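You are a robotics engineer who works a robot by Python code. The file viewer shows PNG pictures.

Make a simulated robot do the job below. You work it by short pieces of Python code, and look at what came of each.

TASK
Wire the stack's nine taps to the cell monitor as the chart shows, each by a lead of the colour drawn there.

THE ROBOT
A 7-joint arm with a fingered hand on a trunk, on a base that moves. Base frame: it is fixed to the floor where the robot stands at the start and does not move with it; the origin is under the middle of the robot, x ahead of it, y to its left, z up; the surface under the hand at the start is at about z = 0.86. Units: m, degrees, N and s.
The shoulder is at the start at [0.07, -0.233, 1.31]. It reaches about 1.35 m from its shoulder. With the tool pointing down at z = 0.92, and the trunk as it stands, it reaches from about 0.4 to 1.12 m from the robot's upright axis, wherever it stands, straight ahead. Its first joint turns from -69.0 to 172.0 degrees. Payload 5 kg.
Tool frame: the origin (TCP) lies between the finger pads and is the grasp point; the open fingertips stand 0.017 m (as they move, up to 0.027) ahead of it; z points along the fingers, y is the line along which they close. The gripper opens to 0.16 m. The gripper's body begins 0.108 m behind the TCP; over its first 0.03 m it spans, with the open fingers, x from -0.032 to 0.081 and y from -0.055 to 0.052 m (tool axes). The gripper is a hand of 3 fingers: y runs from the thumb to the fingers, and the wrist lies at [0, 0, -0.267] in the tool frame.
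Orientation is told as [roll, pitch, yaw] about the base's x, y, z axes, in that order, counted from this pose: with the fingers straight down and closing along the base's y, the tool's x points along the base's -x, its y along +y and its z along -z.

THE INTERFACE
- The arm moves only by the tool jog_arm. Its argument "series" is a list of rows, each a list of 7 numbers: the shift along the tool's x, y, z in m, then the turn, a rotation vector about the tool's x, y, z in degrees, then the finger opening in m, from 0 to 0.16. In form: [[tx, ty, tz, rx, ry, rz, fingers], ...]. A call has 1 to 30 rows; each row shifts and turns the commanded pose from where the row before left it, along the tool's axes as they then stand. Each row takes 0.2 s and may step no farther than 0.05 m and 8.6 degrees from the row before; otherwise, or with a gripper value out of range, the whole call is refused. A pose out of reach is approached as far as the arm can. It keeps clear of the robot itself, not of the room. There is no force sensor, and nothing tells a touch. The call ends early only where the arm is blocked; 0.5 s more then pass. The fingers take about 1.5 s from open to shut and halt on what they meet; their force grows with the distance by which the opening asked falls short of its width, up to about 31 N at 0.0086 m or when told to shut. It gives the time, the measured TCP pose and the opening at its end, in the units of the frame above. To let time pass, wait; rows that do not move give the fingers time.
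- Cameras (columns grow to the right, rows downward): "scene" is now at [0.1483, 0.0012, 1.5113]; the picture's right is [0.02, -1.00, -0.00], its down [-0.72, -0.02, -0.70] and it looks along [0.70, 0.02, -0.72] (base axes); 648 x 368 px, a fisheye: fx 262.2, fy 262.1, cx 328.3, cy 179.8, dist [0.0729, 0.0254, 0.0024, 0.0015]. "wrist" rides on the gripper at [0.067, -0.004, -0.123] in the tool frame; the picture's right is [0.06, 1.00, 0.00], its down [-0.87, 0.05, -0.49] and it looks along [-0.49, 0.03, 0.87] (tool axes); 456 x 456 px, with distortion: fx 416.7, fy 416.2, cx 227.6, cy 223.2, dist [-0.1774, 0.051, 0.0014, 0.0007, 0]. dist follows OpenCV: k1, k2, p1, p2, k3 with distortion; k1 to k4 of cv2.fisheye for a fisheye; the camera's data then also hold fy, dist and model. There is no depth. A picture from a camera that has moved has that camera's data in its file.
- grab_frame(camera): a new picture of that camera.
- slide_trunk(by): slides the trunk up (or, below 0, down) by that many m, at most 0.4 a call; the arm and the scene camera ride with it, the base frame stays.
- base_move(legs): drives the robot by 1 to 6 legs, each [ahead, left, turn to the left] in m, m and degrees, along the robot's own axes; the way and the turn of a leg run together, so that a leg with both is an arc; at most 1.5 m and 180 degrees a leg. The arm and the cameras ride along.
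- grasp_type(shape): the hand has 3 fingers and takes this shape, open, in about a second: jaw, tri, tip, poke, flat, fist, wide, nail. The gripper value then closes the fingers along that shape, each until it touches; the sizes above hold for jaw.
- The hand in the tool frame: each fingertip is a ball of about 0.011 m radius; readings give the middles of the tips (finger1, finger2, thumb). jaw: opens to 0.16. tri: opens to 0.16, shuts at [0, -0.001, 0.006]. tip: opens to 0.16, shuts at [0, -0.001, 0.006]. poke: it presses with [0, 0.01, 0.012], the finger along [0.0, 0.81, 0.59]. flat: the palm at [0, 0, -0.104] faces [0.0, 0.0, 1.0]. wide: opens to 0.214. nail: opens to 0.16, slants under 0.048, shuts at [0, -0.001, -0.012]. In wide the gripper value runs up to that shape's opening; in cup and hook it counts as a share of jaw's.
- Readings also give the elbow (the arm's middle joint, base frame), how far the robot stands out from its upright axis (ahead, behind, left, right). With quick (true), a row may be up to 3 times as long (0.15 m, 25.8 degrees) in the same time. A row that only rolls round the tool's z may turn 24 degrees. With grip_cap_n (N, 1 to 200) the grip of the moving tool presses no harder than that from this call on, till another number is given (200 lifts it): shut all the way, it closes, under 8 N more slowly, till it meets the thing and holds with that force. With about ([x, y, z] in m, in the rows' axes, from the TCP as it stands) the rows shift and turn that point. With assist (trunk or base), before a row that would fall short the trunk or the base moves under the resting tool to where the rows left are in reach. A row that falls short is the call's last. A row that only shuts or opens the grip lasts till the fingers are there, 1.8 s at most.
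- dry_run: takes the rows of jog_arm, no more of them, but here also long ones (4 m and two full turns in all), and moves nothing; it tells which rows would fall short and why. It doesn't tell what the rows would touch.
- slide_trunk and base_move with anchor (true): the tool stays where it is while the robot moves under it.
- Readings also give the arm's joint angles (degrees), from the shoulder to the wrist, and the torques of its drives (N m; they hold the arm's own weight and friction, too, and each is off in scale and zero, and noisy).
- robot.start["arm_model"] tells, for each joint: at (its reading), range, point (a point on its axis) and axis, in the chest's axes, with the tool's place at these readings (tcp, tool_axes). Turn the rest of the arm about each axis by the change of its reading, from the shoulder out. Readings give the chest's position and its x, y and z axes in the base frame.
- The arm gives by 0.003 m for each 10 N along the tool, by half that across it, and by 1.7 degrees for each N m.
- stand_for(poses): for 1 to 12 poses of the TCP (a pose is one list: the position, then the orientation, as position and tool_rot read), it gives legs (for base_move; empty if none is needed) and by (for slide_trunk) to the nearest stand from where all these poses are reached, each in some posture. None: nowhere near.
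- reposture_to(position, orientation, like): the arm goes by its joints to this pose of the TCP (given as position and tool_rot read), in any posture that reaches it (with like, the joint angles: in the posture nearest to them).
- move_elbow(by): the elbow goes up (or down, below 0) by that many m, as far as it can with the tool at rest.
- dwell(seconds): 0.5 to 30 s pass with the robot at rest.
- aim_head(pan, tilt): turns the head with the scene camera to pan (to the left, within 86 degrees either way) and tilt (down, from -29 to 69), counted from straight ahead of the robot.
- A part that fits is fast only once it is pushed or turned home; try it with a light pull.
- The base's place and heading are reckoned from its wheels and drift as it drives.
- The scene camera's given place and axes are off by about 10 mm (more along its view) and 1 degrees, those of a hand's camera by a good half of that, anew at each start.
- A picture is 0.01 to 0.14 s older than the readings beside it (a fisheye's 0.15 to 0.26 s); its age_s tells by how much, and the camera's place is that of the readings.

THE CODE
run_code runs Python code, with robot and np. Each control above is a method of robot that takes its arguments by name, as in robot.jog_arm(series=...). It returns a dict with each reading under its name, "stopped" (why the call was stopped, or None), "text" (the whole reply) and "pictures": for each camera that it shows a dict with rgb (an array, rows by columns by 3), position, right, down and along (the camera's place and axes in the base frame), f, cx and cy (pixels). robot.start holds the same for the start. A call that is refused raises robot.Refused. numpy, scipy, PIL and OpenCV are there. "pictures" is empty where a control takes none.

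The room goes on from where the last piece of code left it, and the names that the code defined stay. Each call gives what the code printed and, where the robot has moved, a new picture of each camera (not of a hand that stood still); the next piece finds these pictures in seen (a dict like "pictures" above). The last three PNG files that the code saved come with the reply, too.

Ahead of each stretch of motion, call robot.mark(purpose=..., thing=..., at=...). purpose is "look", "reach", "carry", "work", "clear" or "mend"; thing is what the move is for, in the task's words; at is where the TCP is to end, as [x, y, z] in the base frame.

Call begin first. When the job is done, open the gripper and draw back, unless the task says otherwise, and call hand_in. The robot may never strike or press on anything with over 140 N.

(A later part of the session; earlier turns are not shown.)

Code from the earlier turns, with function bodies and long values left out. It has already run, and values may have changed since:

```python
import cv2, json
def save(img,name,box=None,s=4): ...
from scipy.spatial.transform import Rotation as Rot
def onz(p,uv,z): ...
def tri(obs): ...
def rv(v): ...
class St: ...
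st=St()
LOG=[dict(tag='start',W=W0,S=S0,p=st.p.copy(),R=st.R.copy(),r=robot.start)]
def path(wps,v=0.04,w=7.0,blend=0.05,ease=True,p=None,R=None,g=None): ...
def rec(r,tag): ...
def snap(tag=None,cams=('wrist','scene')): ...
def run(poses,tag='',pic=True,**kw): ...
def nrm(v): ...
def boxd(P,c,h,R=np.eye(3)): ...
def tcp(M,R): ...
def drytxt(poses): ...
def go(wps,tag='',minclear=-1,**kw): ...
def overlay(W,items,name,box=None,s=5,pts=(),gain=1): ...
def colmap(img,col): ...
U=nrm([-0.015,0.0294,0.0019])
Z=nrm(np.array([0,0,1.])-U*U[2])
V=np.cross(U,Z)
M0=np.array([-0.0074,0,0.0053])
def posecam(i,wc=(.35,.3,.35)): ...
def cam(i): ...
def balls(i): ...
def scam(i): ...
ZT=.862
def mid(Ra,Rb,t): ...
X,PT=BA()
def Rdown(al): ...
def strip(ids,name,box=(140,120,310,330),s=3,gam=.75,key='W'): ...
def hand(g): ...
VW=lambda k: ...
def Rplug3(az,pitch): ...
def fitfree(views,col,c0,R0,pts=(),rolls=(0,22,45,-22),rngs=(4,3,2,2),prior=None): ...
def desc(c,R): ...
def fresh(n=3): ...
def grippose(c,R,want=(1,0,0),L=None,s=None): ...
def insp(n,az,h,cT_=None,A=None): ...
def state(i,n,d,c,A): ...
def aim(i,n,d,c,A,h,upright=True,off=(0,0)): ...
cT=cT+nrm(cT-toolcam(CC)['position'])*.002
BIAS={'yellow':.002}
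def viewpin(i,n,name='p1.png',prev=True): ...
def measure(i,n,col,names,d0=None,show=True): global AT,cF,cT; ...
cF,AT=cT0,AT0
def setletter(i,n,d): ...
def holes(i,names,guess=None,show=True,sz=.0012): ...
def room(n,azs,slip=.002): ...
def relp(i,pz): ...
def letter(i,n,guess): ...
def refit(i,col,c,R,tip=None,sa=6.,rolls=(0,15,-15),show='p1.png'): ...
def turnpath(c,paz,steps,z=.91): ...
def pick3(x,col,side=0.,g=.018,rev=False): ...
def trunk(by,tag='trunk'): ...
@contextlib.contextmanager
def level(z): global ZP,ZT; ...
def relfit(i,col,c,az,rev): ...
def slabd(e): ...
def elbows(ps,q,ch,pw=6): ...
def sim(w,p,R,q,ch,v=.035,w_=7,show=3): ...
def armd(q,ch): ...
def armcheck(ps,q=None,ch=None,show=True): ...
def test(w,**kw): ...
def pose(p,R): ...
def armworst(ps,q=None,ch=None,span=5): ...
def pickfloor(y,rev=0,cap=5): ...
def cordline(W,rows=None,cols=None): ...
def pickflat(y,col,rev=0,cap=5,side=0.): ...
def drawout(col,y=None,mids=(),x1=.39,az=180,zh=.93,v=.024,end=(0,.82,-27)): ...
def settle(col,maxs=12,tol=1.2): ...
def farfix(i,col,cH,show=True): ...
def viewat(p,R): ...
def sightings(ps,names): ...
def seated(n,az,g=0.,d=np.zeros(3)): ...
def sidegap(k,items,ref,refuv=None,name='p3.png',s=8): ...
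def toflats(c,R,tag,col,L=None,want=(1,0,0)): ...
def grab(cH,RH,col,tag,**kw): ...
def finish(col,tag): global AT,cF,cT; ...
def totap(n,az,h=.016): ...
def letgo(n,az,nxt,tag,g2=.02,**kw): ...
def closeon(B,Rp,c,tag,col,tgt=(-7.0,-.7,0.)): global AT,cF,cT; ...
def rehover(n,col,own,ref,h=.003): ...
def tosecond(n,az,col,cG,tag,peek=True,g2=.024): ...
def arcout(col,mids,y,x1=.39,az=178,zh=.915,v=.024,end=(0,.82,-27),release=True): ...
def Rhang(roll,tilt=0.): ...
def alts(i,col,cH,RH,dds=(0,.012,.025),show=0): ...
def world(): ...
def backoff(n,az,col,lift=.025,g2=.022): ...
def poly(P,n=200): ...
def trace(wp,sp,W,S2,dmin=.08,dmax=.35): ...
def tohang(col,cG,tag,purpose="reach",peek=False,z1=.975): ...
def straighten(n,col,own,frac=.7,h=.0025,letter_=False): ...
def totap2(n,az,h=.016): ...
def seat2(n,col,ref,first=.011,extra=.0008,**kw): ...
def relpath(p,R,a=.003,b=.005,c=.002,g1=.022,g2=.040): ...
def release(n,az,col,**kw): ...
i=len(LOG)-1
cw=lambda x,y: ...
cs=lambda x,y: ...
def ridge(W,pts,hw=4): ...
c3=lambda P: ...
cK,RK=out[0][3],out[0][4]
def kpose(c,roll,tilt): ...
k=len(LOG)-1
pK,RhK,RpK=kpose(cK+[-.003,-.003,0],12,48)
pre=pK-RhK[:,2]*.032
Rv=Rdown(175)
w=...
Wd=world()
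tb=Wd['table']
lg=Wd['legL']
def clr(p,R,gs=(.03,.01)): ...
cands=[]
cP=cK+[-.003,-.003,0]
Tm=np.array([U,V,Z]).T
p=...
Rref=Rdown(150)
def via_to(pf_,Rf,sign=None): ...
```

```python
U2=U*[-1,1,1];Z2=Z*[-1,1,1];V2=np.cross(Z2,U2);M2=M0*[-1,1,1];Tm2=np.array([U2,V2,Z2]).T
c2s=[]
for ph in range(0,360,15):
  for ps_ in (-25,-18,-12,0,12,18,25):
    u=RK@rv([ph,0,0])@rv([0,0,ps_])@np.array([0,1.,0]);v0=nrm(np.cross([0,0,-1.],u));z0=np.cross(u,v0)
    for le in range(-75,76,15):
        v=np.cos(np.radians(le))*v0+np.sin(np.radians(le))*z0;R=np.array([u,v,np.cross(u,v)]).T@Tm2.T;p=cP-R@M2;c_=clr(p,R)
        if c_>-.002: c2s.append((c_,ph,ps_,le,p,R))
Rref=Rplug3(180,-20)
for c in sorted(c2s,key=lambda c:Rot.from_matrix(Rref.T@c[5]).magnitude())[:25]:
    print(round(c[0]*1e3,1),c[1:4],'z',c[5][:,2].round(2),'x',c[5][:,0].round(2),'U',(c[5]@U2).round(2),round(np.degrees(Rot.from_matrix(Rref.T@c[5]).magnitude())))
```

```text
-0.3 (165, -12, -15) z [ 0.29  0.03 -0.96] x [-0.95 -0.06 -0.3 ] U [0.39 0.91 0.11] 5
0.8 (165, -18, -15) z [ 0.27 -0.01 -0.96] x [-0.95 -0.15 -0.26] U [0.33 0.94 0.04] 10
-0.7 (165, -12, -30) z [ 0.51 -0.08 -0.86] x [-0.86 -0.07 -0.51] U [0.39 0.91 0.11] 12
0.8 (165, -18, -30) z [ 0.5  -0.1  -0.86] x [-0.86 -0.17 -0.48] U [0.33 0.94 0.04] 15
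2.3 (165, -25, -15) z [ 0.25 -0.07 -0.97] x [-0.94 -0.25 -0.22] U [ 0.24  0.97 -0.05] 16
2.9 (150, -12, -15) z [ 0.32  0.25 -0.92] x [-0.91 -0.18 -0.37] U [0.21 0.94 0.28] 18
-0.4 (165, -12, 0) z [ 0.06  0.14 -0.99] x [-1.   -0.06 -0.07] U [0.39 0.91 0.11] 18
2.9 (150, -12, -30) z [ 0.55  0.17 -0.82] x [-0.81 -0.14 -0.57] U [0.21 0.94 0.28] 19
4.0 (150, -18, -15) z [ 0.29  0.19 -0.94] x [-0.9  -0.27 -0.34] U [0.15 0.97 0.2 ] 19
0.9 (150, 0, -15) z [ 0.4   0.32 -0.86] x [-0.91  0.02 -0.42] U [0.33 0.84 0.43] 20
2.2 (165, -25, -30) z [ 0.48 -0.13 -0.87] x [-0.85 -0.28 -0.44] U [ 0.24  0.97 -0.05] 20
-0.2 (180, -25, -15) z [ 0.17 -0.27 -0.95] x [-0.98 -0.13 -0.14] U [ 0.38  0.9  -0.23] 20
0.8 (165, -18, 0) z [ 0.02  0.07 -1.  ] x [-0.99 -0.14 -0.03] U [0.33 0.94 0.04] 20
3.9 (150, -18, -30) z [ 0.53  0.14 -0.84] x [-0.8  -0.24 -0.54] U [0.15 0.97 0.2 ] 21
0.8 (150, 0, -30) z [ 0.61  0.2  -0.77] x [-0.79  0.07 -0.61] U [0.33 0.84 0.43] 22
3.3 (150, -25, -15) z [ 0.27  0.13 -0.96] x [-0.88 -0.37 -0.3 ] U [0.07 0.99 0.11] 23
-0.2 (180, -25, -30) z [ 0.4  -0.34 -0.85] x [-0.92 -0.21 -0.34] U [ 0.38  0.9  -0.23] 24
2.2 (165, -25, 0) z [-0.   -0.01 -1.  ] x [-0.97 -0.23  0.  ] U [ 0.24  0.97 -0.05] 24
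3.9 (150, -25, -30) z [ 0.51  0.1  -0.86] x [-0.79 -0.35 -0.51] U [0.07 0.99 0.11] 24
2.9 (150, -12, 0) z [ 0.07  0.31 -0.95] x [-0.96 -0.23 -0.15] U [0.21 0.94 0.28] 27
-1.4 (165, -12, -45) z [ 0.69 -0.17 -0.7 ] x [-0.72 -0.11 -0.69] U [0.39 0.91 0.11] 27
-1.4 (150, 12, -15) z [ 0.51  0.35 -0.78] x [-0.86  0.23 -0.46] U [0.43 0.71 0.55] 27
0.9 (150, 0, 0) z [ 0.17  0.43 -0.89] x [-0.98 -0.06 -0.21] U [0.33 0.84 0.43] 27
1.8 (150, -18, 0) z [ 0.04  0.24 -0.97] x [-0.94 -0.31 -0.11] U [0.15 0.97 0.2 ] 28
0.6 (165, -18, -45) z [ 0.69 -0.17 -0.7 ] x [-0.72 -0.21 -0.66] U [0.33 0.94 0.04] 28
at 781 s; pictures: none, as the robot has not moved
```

```python
def kpose2(c,RK,ph,ps_,le):
    u=RK@rv([ph,0,0])@rv([0,0,ps_])@np.array([0,1.,0]);v0=nrm(np.cross([0,0,-1.],u));z0=np.cross(u,v0)
    v=np.cos(np.radians(le))*v0+np.sin(np.radians(le))*z0;R=np.array([u,v,np.cross(u,v)]).T@Tm2.T;return c-R@M2,R
pK,RhK=kpose2(cP,RK,157,-14,-7);print(clr(pK,RhK),pK,RhK.round(2));pre=pK-RhK[:,2]*.028
robot.mark(purpose="reach",thing="the black lead's plug at the front edge",at=list(pK))
p=st.p
w=[((p[0]-.07,p[1]+.075,1.075),mid(st.R,RhK,.25),.024),((.52,.14,.985),RhK,.03),(pre+[0,0,.03],RhK,.03),(pre,RhK,.03)]
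r=go(w,'kpre',v=.037,w=7,blend=.03,minclear=.004);i=fresh()
overlay(cam(i),[(cK,RK)],'p1.png',None,2);save(LOG[i]['S']['rgb'],'p3.png',(340,120,490,250),5)
```

```text
0.001697565724217363 [0.479  0.1671 0.8409] [[-0.96 -0.2   0.18]
 [-0.16  0.97  0.17]
 [-0.21  0.14 -0.97]]
rows 20 clear: {'table': (np.float64(9.7), 19, 2)}
t 785.6 pos [0.4762, 0.1614, 0.8696] rot [8.1, -11.8, 9.5] open 0.0292 stop None q [90.1, 15.2, -126.3, 113.3, -46.1, -24.4, 80.3]
  idx 331 err mm [ 2.2163 -0.8144  1.5424] deg [ 0.0116  0.1044 -0.1885]
at 786 s; pictures: scene, wrist, p1.png, p3.png
```

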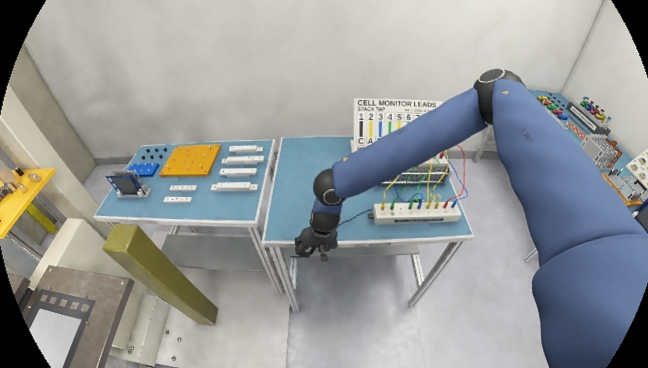

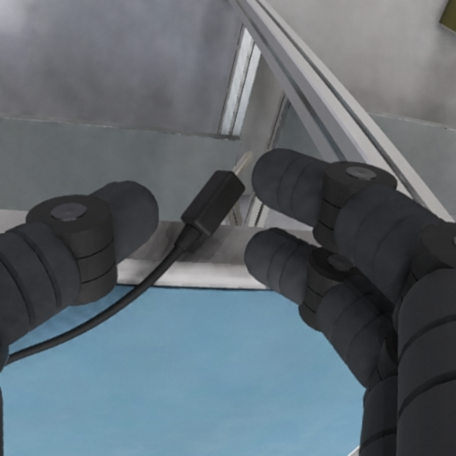

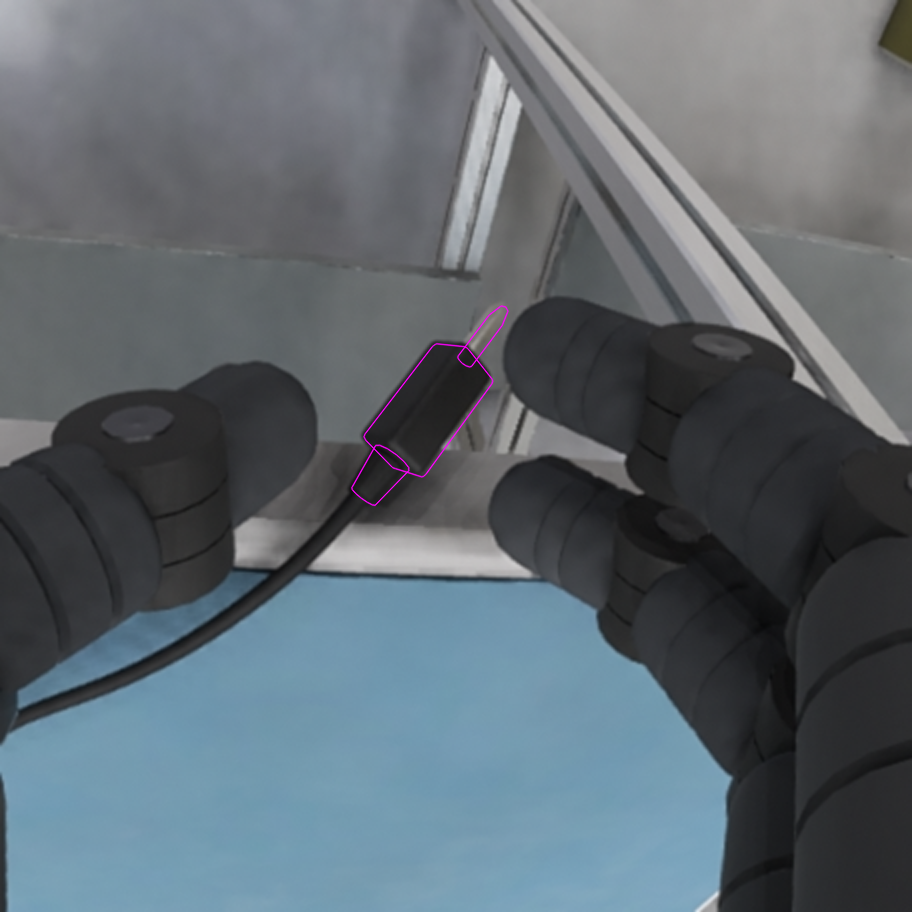

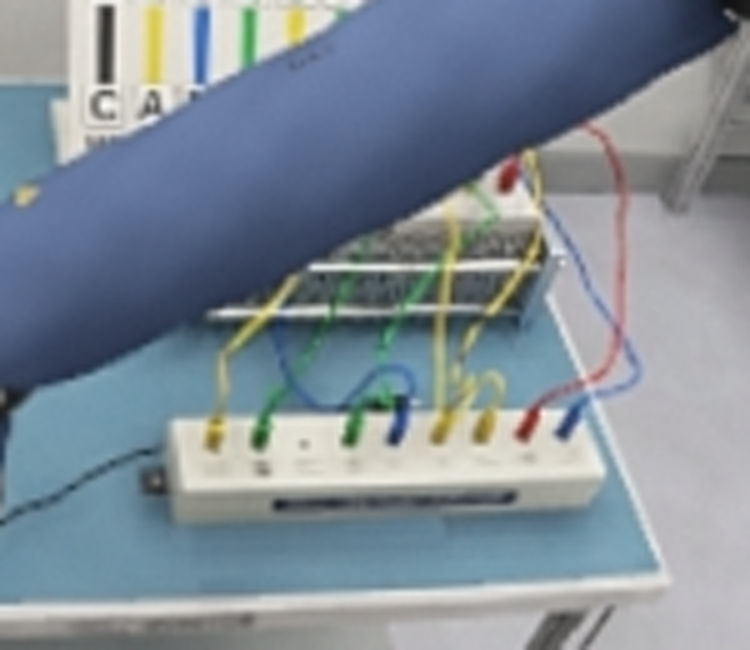

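```python
W=cam(i);print('edge',onz(W,np.array([[130,258.5],[200,261.5],[240,263]]),ZT).round(4))
o=fitfree([VW(319),VW(i)],'black',cK,RK,rolls=(0,),rngs=(3,2,2))[0];print(o[1:3],desc(o[3],o[4]))
err=posecam(i)[1]-st.p;print(err)
pK,RhK=kpose2(o[3]+[-.003,-.003,0],o[4],157,-14,-7);RhK=st.R;pK=o[3]+[-.003,-.003,0]-RhK@M2-err*.7
r=go([(pK-RhK[:,2]*.008,RhK,.03),(pK,RhK,.028)],'kdown',v=.012,w=5,blend=.004,minclear=-.002);i=fresh()
o2=fitfree([VW(i)],'black',o[3],o[4],rolls=(0,),rngs=(4,3,2,2),prior=lambda c_,R_:np.r_[(c_-o[3])/.002,(R_[:,0]-o[4][:,0])/.08])[0];print(o2[1:3],desc(o2[3],o2[4]))
print(balls(i).round(4));print(relp(i,(o2[3],o2[4])).round(1));overlay(cam(i),[(o2[3],o2[4])],'p1.png',(100,100,340,340),4,gain=1.5);
```

```text
edge [[0.5012 0.1403 0.862 ]
 [0.4997 0.1664 0.862 ]
 [0.4987 0.1821 0.862 ]]
(0.18, [14, 66]) c [0.4897 0.1719 0.8373] droop 41.4 az 135.4 left [-0.65 -0.75 -0.07]
[ 0.0013 -0.0006  0.001 ]
rows 4 clear: {'table': (np.float64(4.6), 3, 2)}
t 786.7 pos [0.481, 0.1662, 0.8406] rot [8.1, -11.8, 9.5] open 0.0276 stop None q [88.2, 14.3, -127.3, 110.6, -44.4, -24.7, 78.6]
  idx 332 err mm [ 3.6621 -0.6114  0.4872] deg [ 0.0116  0.1044 -0.1885]
(0.16, [79]) c [0.4895 0.1712 0.8392] droop 43.4 az 132.3 left [-0.63 -0.76 -0.14]
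[[0.4633 0.1895 0.8348]
 [0.4917 0.193  0.8402]
 [0.4872 0.1417 0.832 ]]
[[ 25.6   3.8  18.8]
 [  9.8 -19.    7.5]
 [ -9.4  24.3 -13.6]]
at 787 s; pictures: scene, wrist, p1.png
```

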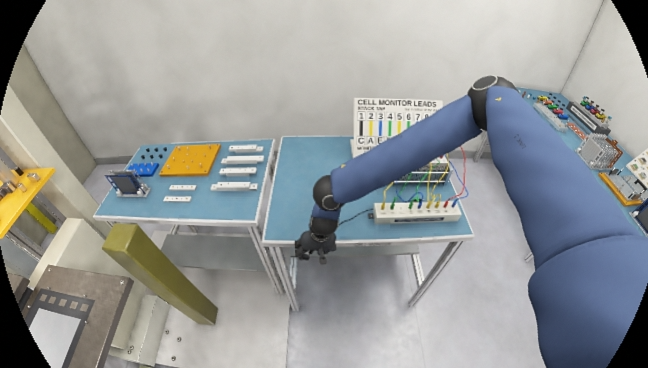

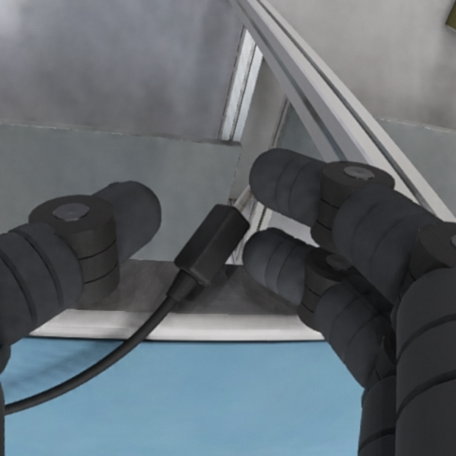

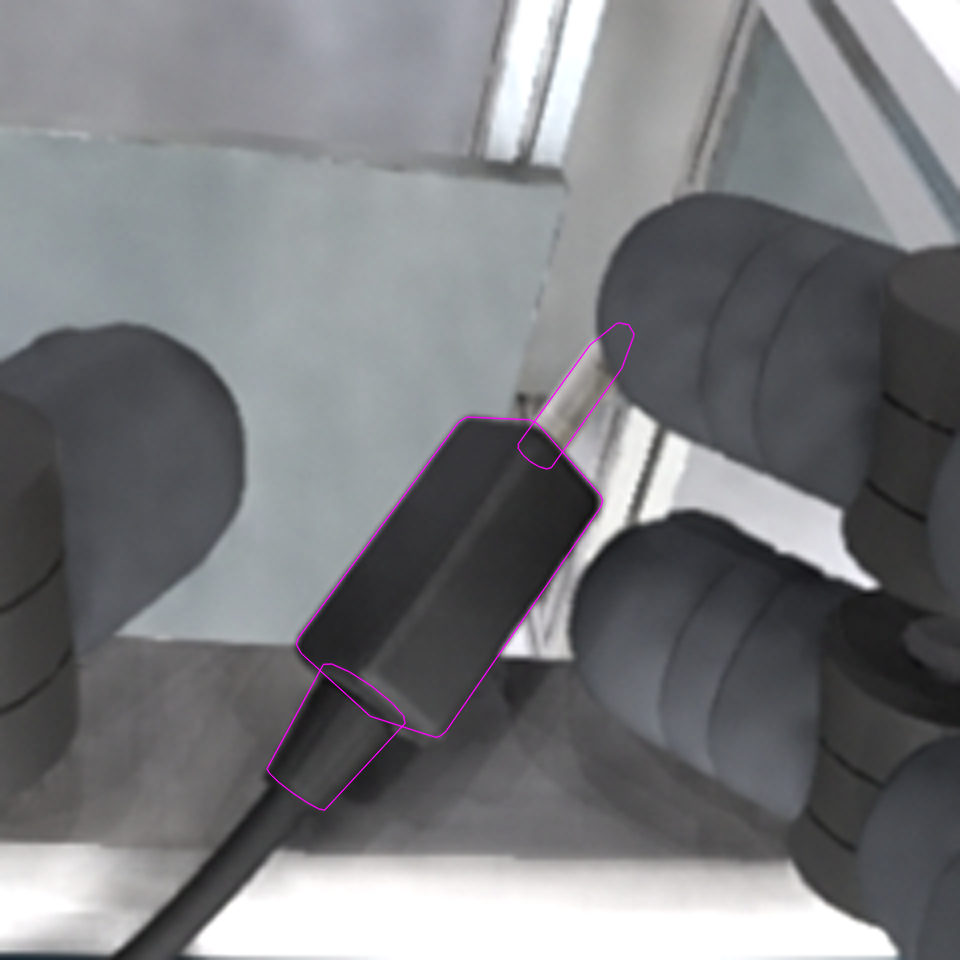

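```python
p=st.p+np.array([-.002,.001,.002])
r=run([(p,st.R,.024)]+[(p,st.R,0.)]*4,'kclose',grip_cap_n=9);print(r['fingertips'],r['opening']);i=fresh()
im=np.clip(cam(i)['rgb'].astype(float)*1.6,0,255).astype(np.uint8);save(im,'p1.png',(100,100,340,340),4)
```

```text
t 788.6 pos [0.479, 0.1678, 0.8418] rot [8.1, -11.9, 9.5] open 0.0017 stop None q [88.3, 14.2, -127.2, 110.9, -44.6, -25.0, 79.0]
  idx 333 err mm [ 3.6621 -0.0114 -0.3128] deg [ 0.0283  0.0058 -0.1884]
[[0.0149, 0.0049, 0.0041], [-0.0147, 0.0143, 0.008], [0.0001, -0.0116, 0.0039]] 0.0017
at 789 s; pictures: scene, wrist, p1.png
```

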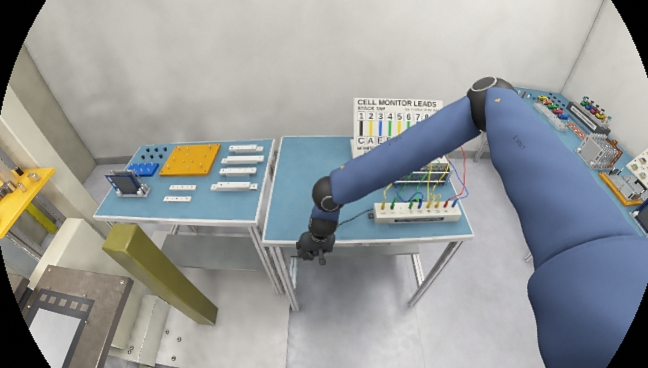

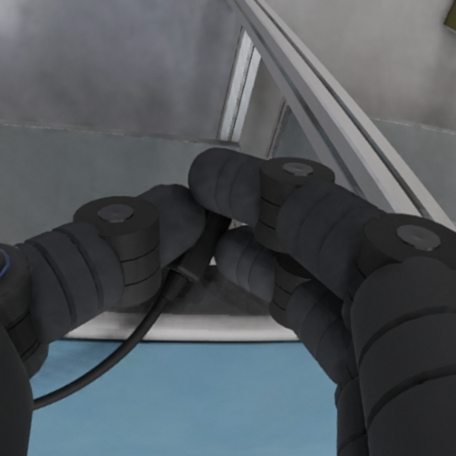

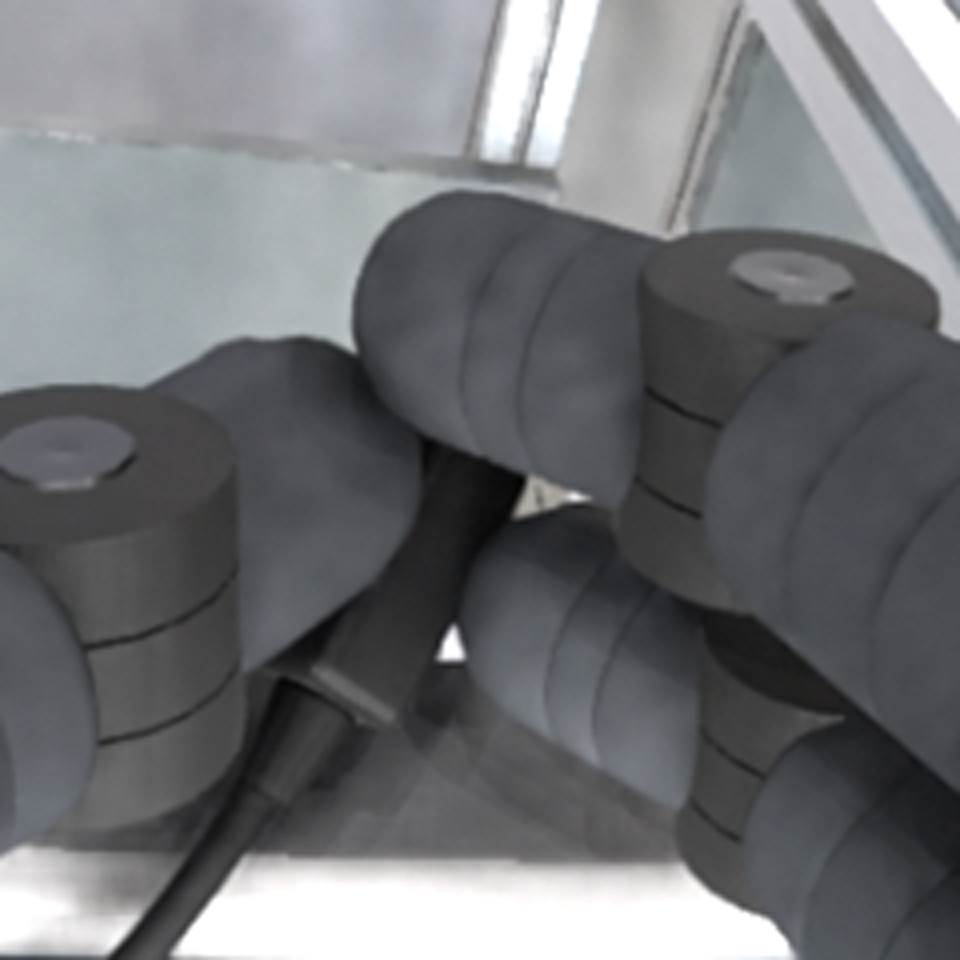

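```python
robot.mark(purpose="carry",thing="the black plug, further over the table's edge to take it by its flats",at=[.385,.14,.82])
r=go([((.45,.165,.85),None,None),((.40,.15,.845),mid(st.R,Rplug3(180,-27),.6),None),((.385,.14,.82),Rplug3(180,-27),None)],'kout',v=.02,w=5,blend=.014)
print(r['fingertips'],r['opening']);i=len(LOG)-1
if r['fingertips'][1][1]>.010:
    r=run([(st.p,st.R,.036)],'rel',grip_cap_n=200,pic=False);r=robot.dwell(seconds=1.5);rec(r,'settle');snap();j=fresh()
    strip([i,j],'p2.png',box=(100,60,330,330),s=2)
save(LOG[-1]['S']['rgb'],'p3.png',(255,125,485,300),5)
```

```text
rows 7 clear: {'table': (np.float64(14.1), 0, 2)}
t 790.6 pos [0.3872, 0.139, 0.8203] rot [-0.2, -26.7, 0.1] open 0.0015 stop None q [80.9, 2.1, -130.9, 118.8, -72.4, -51.0, 122.1]
  idx 334 err mm [ 2.2 -1.   0.3] deg [-0.1787  0.2998  0.0097]
[[0.0149, 0.0049, 0.0041], [-0.0147, 0.0143, 0.008], [0.0001, -0.0116, 0.0039]] 0.0015
t 792.3 pos [0.3874, 0.1391, 0.8202] rot [-0.4, -26.8, 0.1] open 0.0345 stop None q [80.9, 2.0, -130.9, 118.8, -72.6, -51.0, 122.4]
  idx 335 err mm [ 2.4 -0.9  0.2] deg [-0.3569  0.1997 -0.081 ]
at 795 s; pictures: scene, wrist, p2.png, p3.png
```

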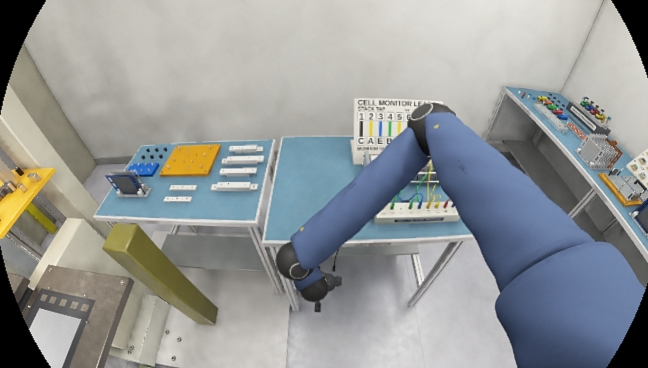

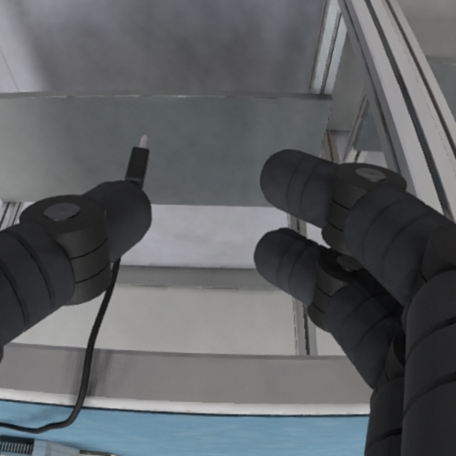

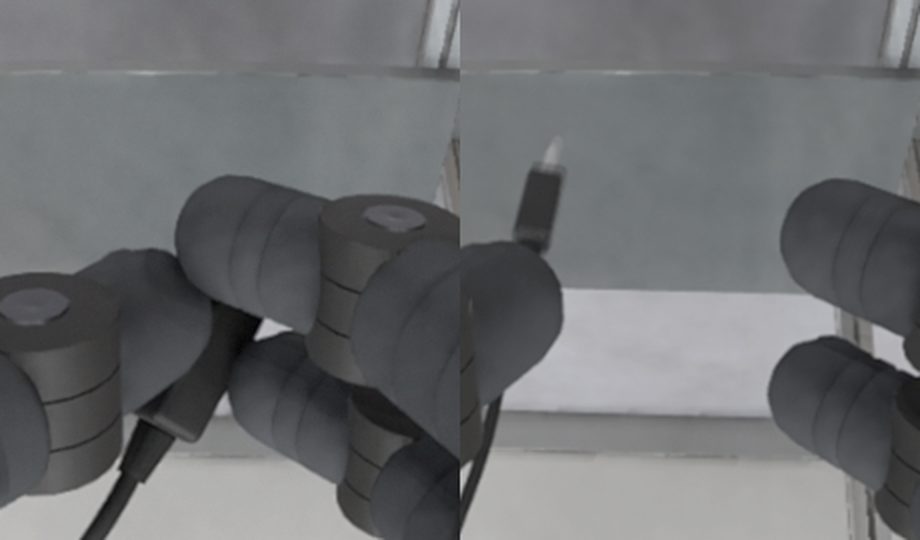

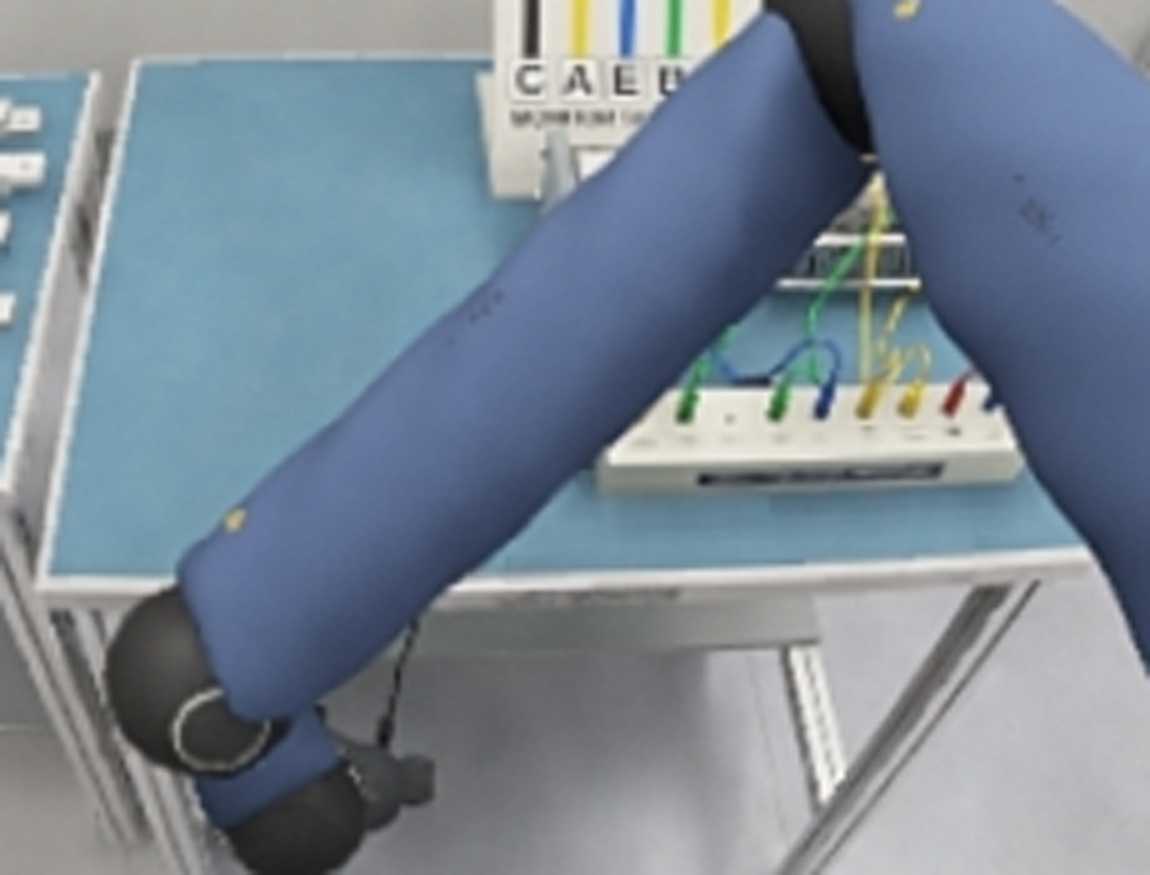

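```python
def still(box,maxs=10):
    t=0
    while True:
        fs=[cv2.GaussianBlur(robot.grab_frame(camera='wrist')['pictures']['wrist']['rgb'].astype(np.float32).mean(2),(0,0),1.2)[box[1]:box[3],box[0]:box[2]] for _ in range(4)]
        dv=np.ptp(np.array(fs),axis=0).max();print('diff',round(float(dv),1))
        if dv<14 or t>=maxs: break
        r=robot.dwell(seconds=2.);rec(r,'settle');t+=3
    snap();return fresh()
i=still((115,125,165,180));W=cam(i);save(W['rgb'],'p1.png',(110,120,170,200),10)
cG,e=tri([(W,(137.5,165)),(scam(i),(331.5,271))]);print(cG,e)
```

```text
diff 15.1
diff 11.6
[0.4651 0.0958 0.7277] [array([1.6, 0.8]), array([0.3, 0.1])]
at 798 s; pictures: scene, wrist, p1.png
```

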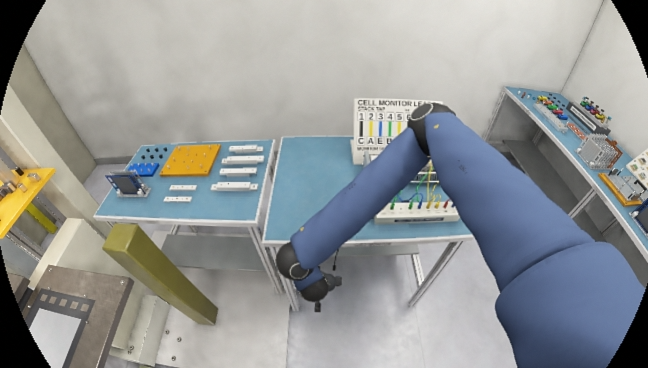

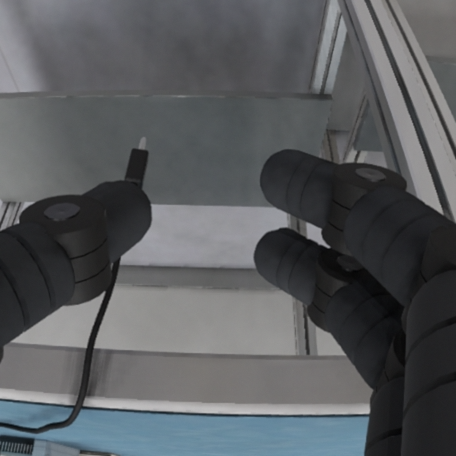

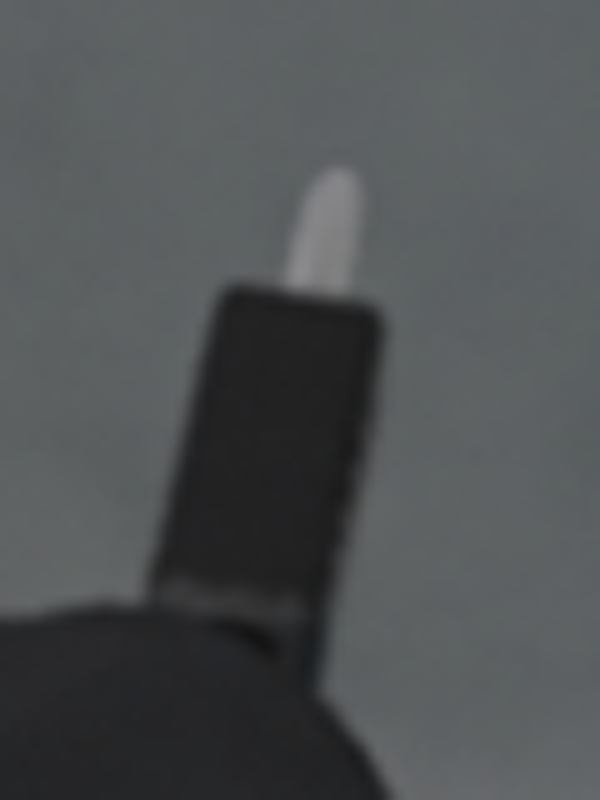

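```python
_colmap=colmap
def colmap(img,col):
    if col!='black': return _colmap(img,col)
    return np.clip((st.kth-img.astype(float).mean(2))/25,0,1)
st.kth=82
print(BIAS, W['rgb'][165,138],W['rgb'][165,160])
cH,RH=refit(i,'black',np.array([.478,.093,.715]),Rhang(10),tip=(110+34.3-.5,120+16.6-.5),rolls=(0,12,-12))
```

```text
{'yellow': 0.002, 'blue': 0.0016, 'red': 0.002, 'green': 0.002} [36 35 36] [92 96 98]
   (0.09, [47]) c [0.4812 0.0902 0.7164] droop 87.0 az 140.1 left [0.18 0.98 0.03]
   (0.09, [47]) c [0.4812 0.0902 0.7164] droop 87.0 az 140.1 left [0.18 0.98 0.03]
   (0.09, [47]) c [0.4812 0.0902 0.7164] droop 87.0 az 140.1 left [0.18 0.98 0.03]
   (0.09, [47]) c [0.4812 0.0902 0.7164] droop 87.0 az 140.1 left [0.18 0.98 0.03]
at 798 s; pictures: p1.png
```

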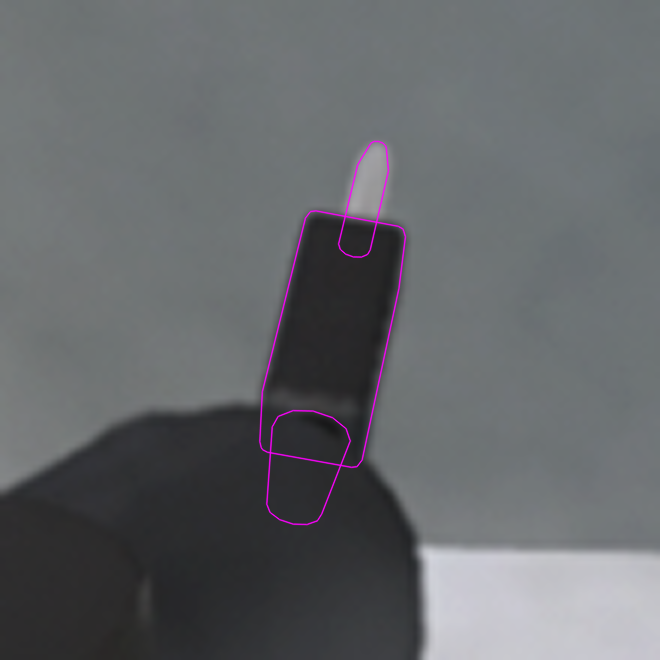

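```python
st.q0=-6;robot.mark(purpose="reach",thing="the black plug hanging at the edge",at=list(grippose(cH,RH)[0]))
c1,R1,B=toflats(cH,Rhang(10,-1),'k1at','black');print((B[0]+B[2])/2,st.ok)
```

```text
rows 10 clear: {'table': (np.float64(17.2), 9, 2)}
t 800.2 pos [0.4852, 0.0868, 0.7309] rot [18.7, -28.7, -41.6] open 0.035 stop None q [69.7, 14.6, -125.2, 104.8, -59.4, -62.8, 127.5]
  idx 338 err mm [ 1.5331 -0.9088 -0.6115] deg [-0.0335  0.2615 -0.1637]
two (0.23, [48, 132]) c [0.4809 0.0904 0.7164] droop 88.0 az 127.0 left [0.14 0.99 0.02]
one (0.14, [134]) c [0.4811 0.0902 0.7161] droop 87.2 az 135.4 left [0.13 0.99 0.03]
[[-10.0, 29.3, 7.7], [-3.8, -28.0, -4.9]]
[-6.8866  0.6854  1.377 ] True
at 800 s; pictures: scene, wrist, p2.png
```

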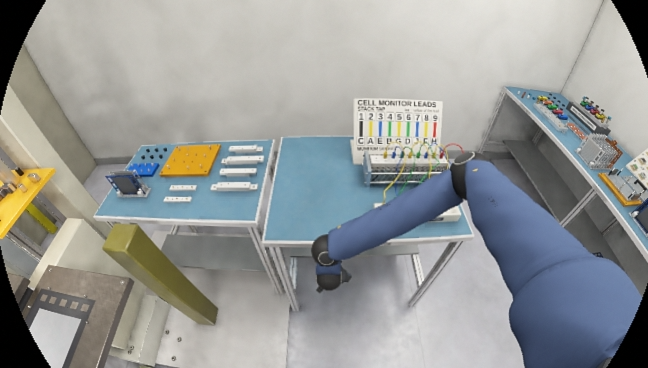

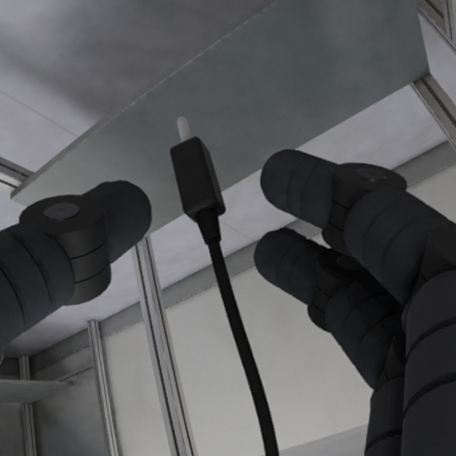

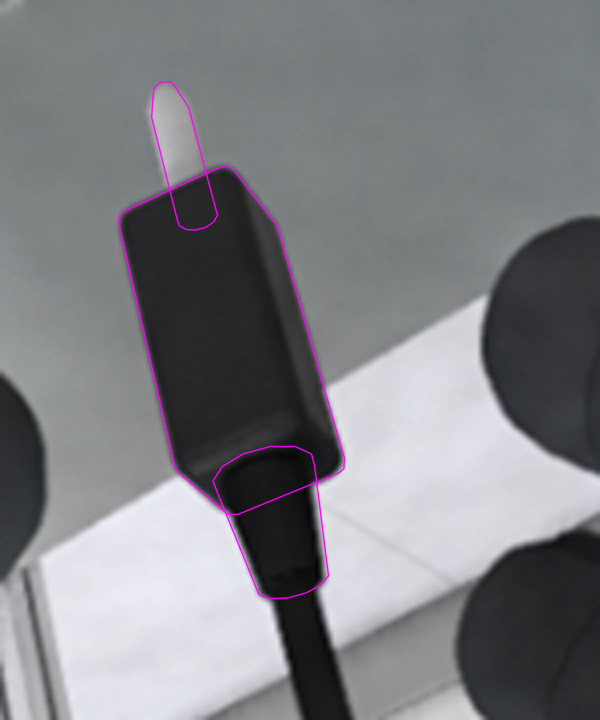

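```python
BIAS['black']=0.0003;st.q0=-6.8
closeon(B,R1,c1,'k1close','black',tgt=(-8.0,-.7,-.9))
```

```text
shift [-1.1 -1.4 -2.3]
t 802.5 pos [0.4839, 0.0864, 0.7325] rot [18.8, -28.6, -41.7] open 0.0032 stop None q [69.6, 14.7, -125.0, 105.1, -59.9, -62.9, 127.9]
  idx 339 err mm [ 2.6332 -0.197  -0.172 ] deg [ 0.0986  0.2781 -0.2154]
[[0.0144, 0.0139, 0.006], [-0.0149, 0.0005, 0.003], [0.0004, -0.0098, 0.0022]]
in hand 0.18 [70] [10.5  0.2 10.4] axis [ 0.384 -0.423  0.821] turn [ 4.3 -0.4 -0.3] tip [ 21.4 -11.8  33.7] balls [[-8.0, 12.6, -0.2], [-6.4, -15.2, -0.7]]
at 803 s; pictures: scene, wrist, p1.png
```

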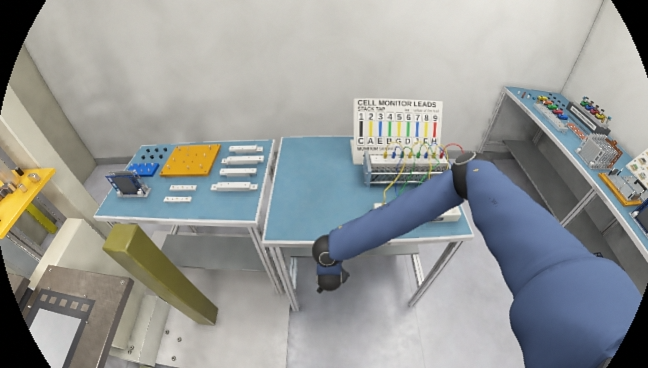

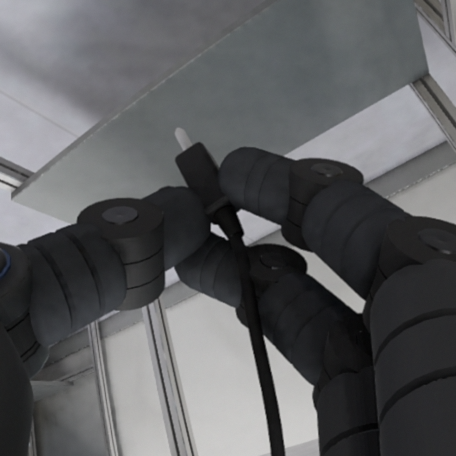

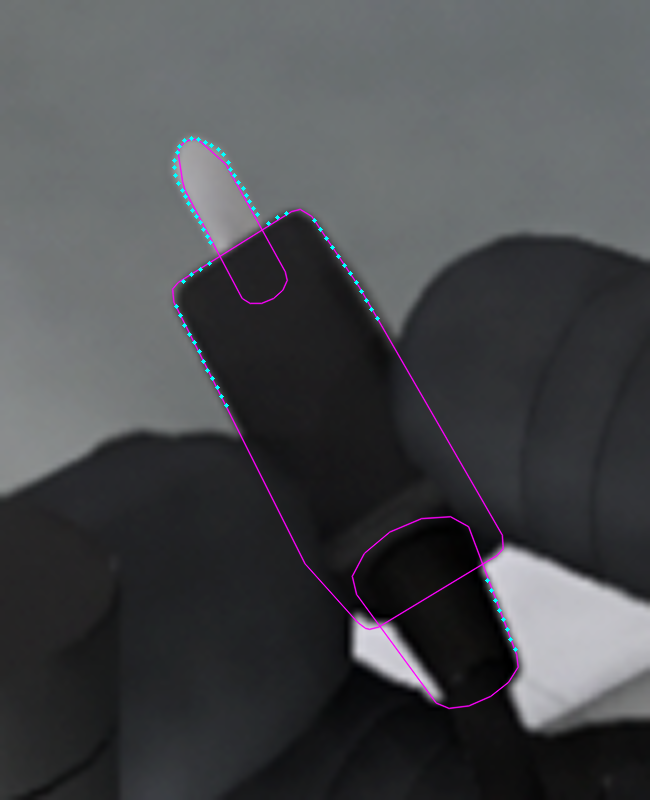

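```python
st.q0=-7.2
room('C',[71,76,81])
pI,RI=insp('C',76,.016);p0=st.p.copy();Rv=Rdown(172)
robot.mark(purpose="carry",thing="the black lead's plug to socket C",at=list(pI))
w=[(p0+[-.03,0,.03],None,None),((.44,.14,.92),mid(st.R,Rv,.35),None),((.465,.28,1.0),mid(st.R,Rv,.8),None),((.44,.30,1.16),Rv,None),((.41,.19,1.305),mid(Rv,RI,.25),None),((.405,.02,1.24),mid(Rv,RI,.55),None),((.46,-.14,1.04),RI,None),(pI+[-.05,.003,.02],RI,None),(pI,RI,None)]
r=go(w,'toC',v=.036,w=6,blend=.04,minclear=.008);i=fresh()
overlay(cam(i),[],'p1.png',None,2,pts=[PT[k] for k in 'BCD']);save(LOG[i]['S']['rgb'],'p2.png',(330,120,490,300),5)
```

```text
71 {'panel': [6, 4, 1], 'F': [42, 42, 41], 'D': [5, 7, 9], 'B': [12, 6, 0], 'E': [20, 21, 21], 'A': [45, 40, 34]}
76 {'panel': [6, 4, 1], 'F': [47, 47, 46], 'D': [8, 10, 11], 'B': [11, 5, -1], 'E': [25, 26, 26], 'A': [44, 39, 33]}
81 {'panel': [6, 4, 1], 'F': [52, 52, 52], 'D': [11, 13, 14], 'B': [10, 4, -1], 'E': [30, 30, 31], 'A': [43, 38, 33]}
rows 39 clear: {'mon': (np.float64(34.4), 38, 3), 'table': (np.float64(24.5), 0, 2), 'pD': (np.float64(18.8), 38, 3), 'pB': (np.float64(24.0), 38, 2), 'pE': (np.float64(39.8), 38, 3)}
t 811.9 pos [0.6497, -0.1598, 0.9631] rot [27.1, -22.6, 40.0] open 0.0028 stop None q [87.5, 52.3, -112.0, 91.5, -44.5, 25.3, -2.2]
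  idx 341 err mm [ 1.691  -0.6126 -0.3012] deg [-0.0914 -0.1343 -0.345 ]
at 813 s; pictures: scene, wrist, p1.png, p2.png
```

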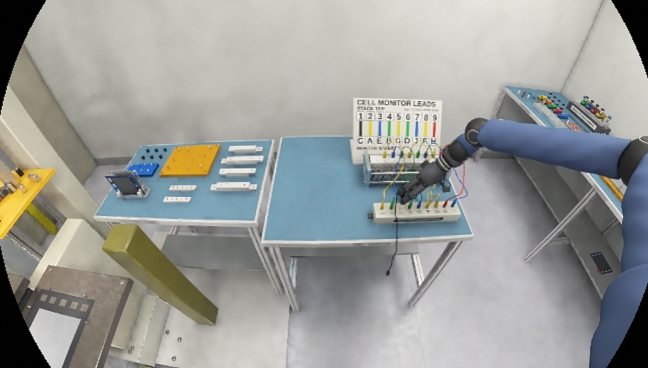

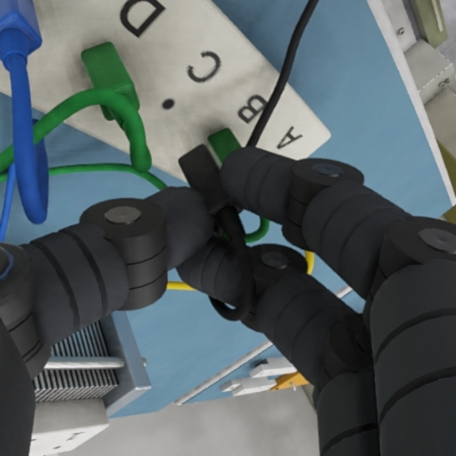

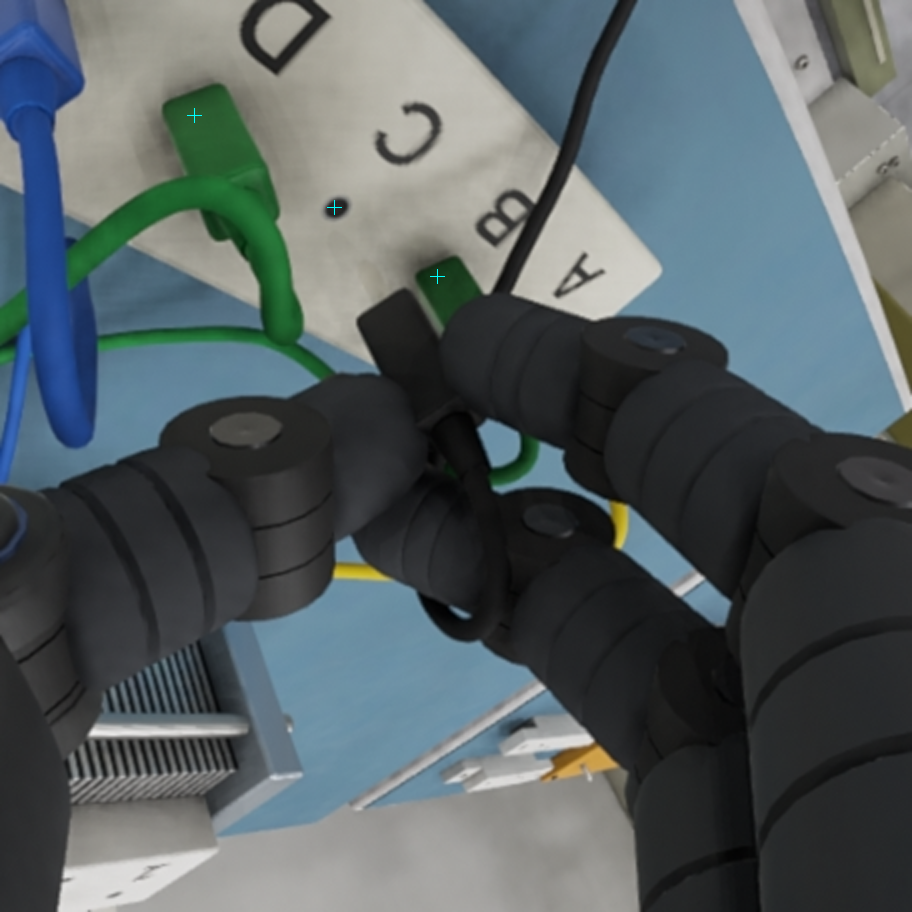

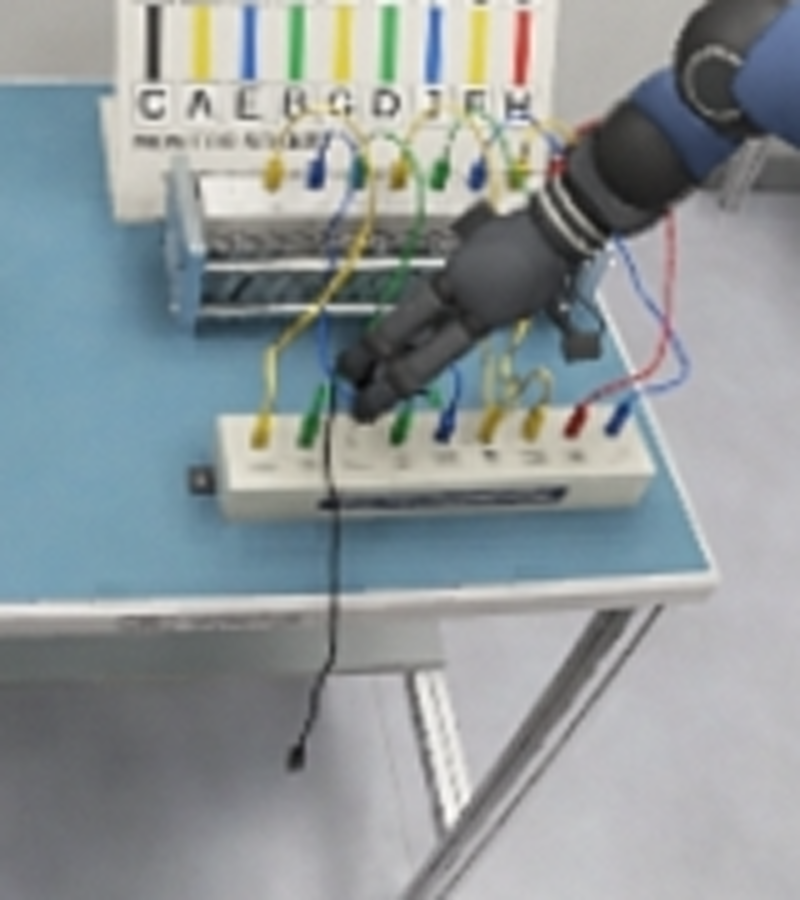

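```python
i=len(LOG)-1;d,ob=holes(i,'C');A0=AT@rv([0,-1.5,0]);c0=cT+[0,.0006,0]
p,R=aim(i,'C',d,c0,A0,.0045)
robot.mark(purpose="work",thing="the black plug into socket C",at=list(p-[0,0,.02]))
go([(p+[0,0,.003],R,None),(p,R,None)],'Chov',v=.008,w=3,blend=0)
i=fresh();d=measure(i,'C','black','C',d);state(i,'C',d,cT,AT);viewpin(i,'C');setletter(i,'C',d)
_,pc,Rc=posecam(i);overlay(cam(i),[(pc+Rc@cF,Rc@AT)],'p2.png',(140,95,260,245),6,gain=1.3);
```

```text
C [167.9 103.7] area 91 contrast 124
  offset mm [-0.13  0.66  0.  ] res [[-0.0, -0.0]]
tip-hole mm [ 0.9 -0.1 15.7] tilt deg [0.4 1.4]
rows 3 clear: {'mon': (np.float64(23.2), 2, 3), 'pD': (np.float64(12.7), 2, 3), 'pB': (np.float64(12.4), 2, 2), 'pE': (np.float64(34.4), 2, 3), 'pA': (np.float64(37.3), 2, 2)}
t 814.6 pos [0.6495, -0.159, 0.9522] rot [26.6, -21.3, 40.3] open 0.0028 stop None q [87.0, 51.4, -112.3, 90.9, -44.9, 24.4, -2.1]
  idx 342 err mm [ 2.1164 -0.8778  0.0875] deg [ 0.0927  0.1691 -0.2323]
   C [176.  119.6] area 94 contrast 135
  offset mm [-0.55  0.49  0.  ] res [[-0.0, -0.0]]
in hand 0.12 [54] [ 9.8  1.1 10.8] axis [ 0.365 -0.409  0.836] turn [ 1.7 -1.6  0.3] tip [ 20.2 -10.5  34.5] balls [[-7.2, 13.5, -1.2], [-6.3, -13.3, -0.2]]
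tip-hole mm [1.1 1.5 4.8] tilt deg [-0.4  0.2]
letter at [-20.8  -0.4   0. ] area 53
at 815 s; pictures: scene, wrist, p1.png, p2.png
```

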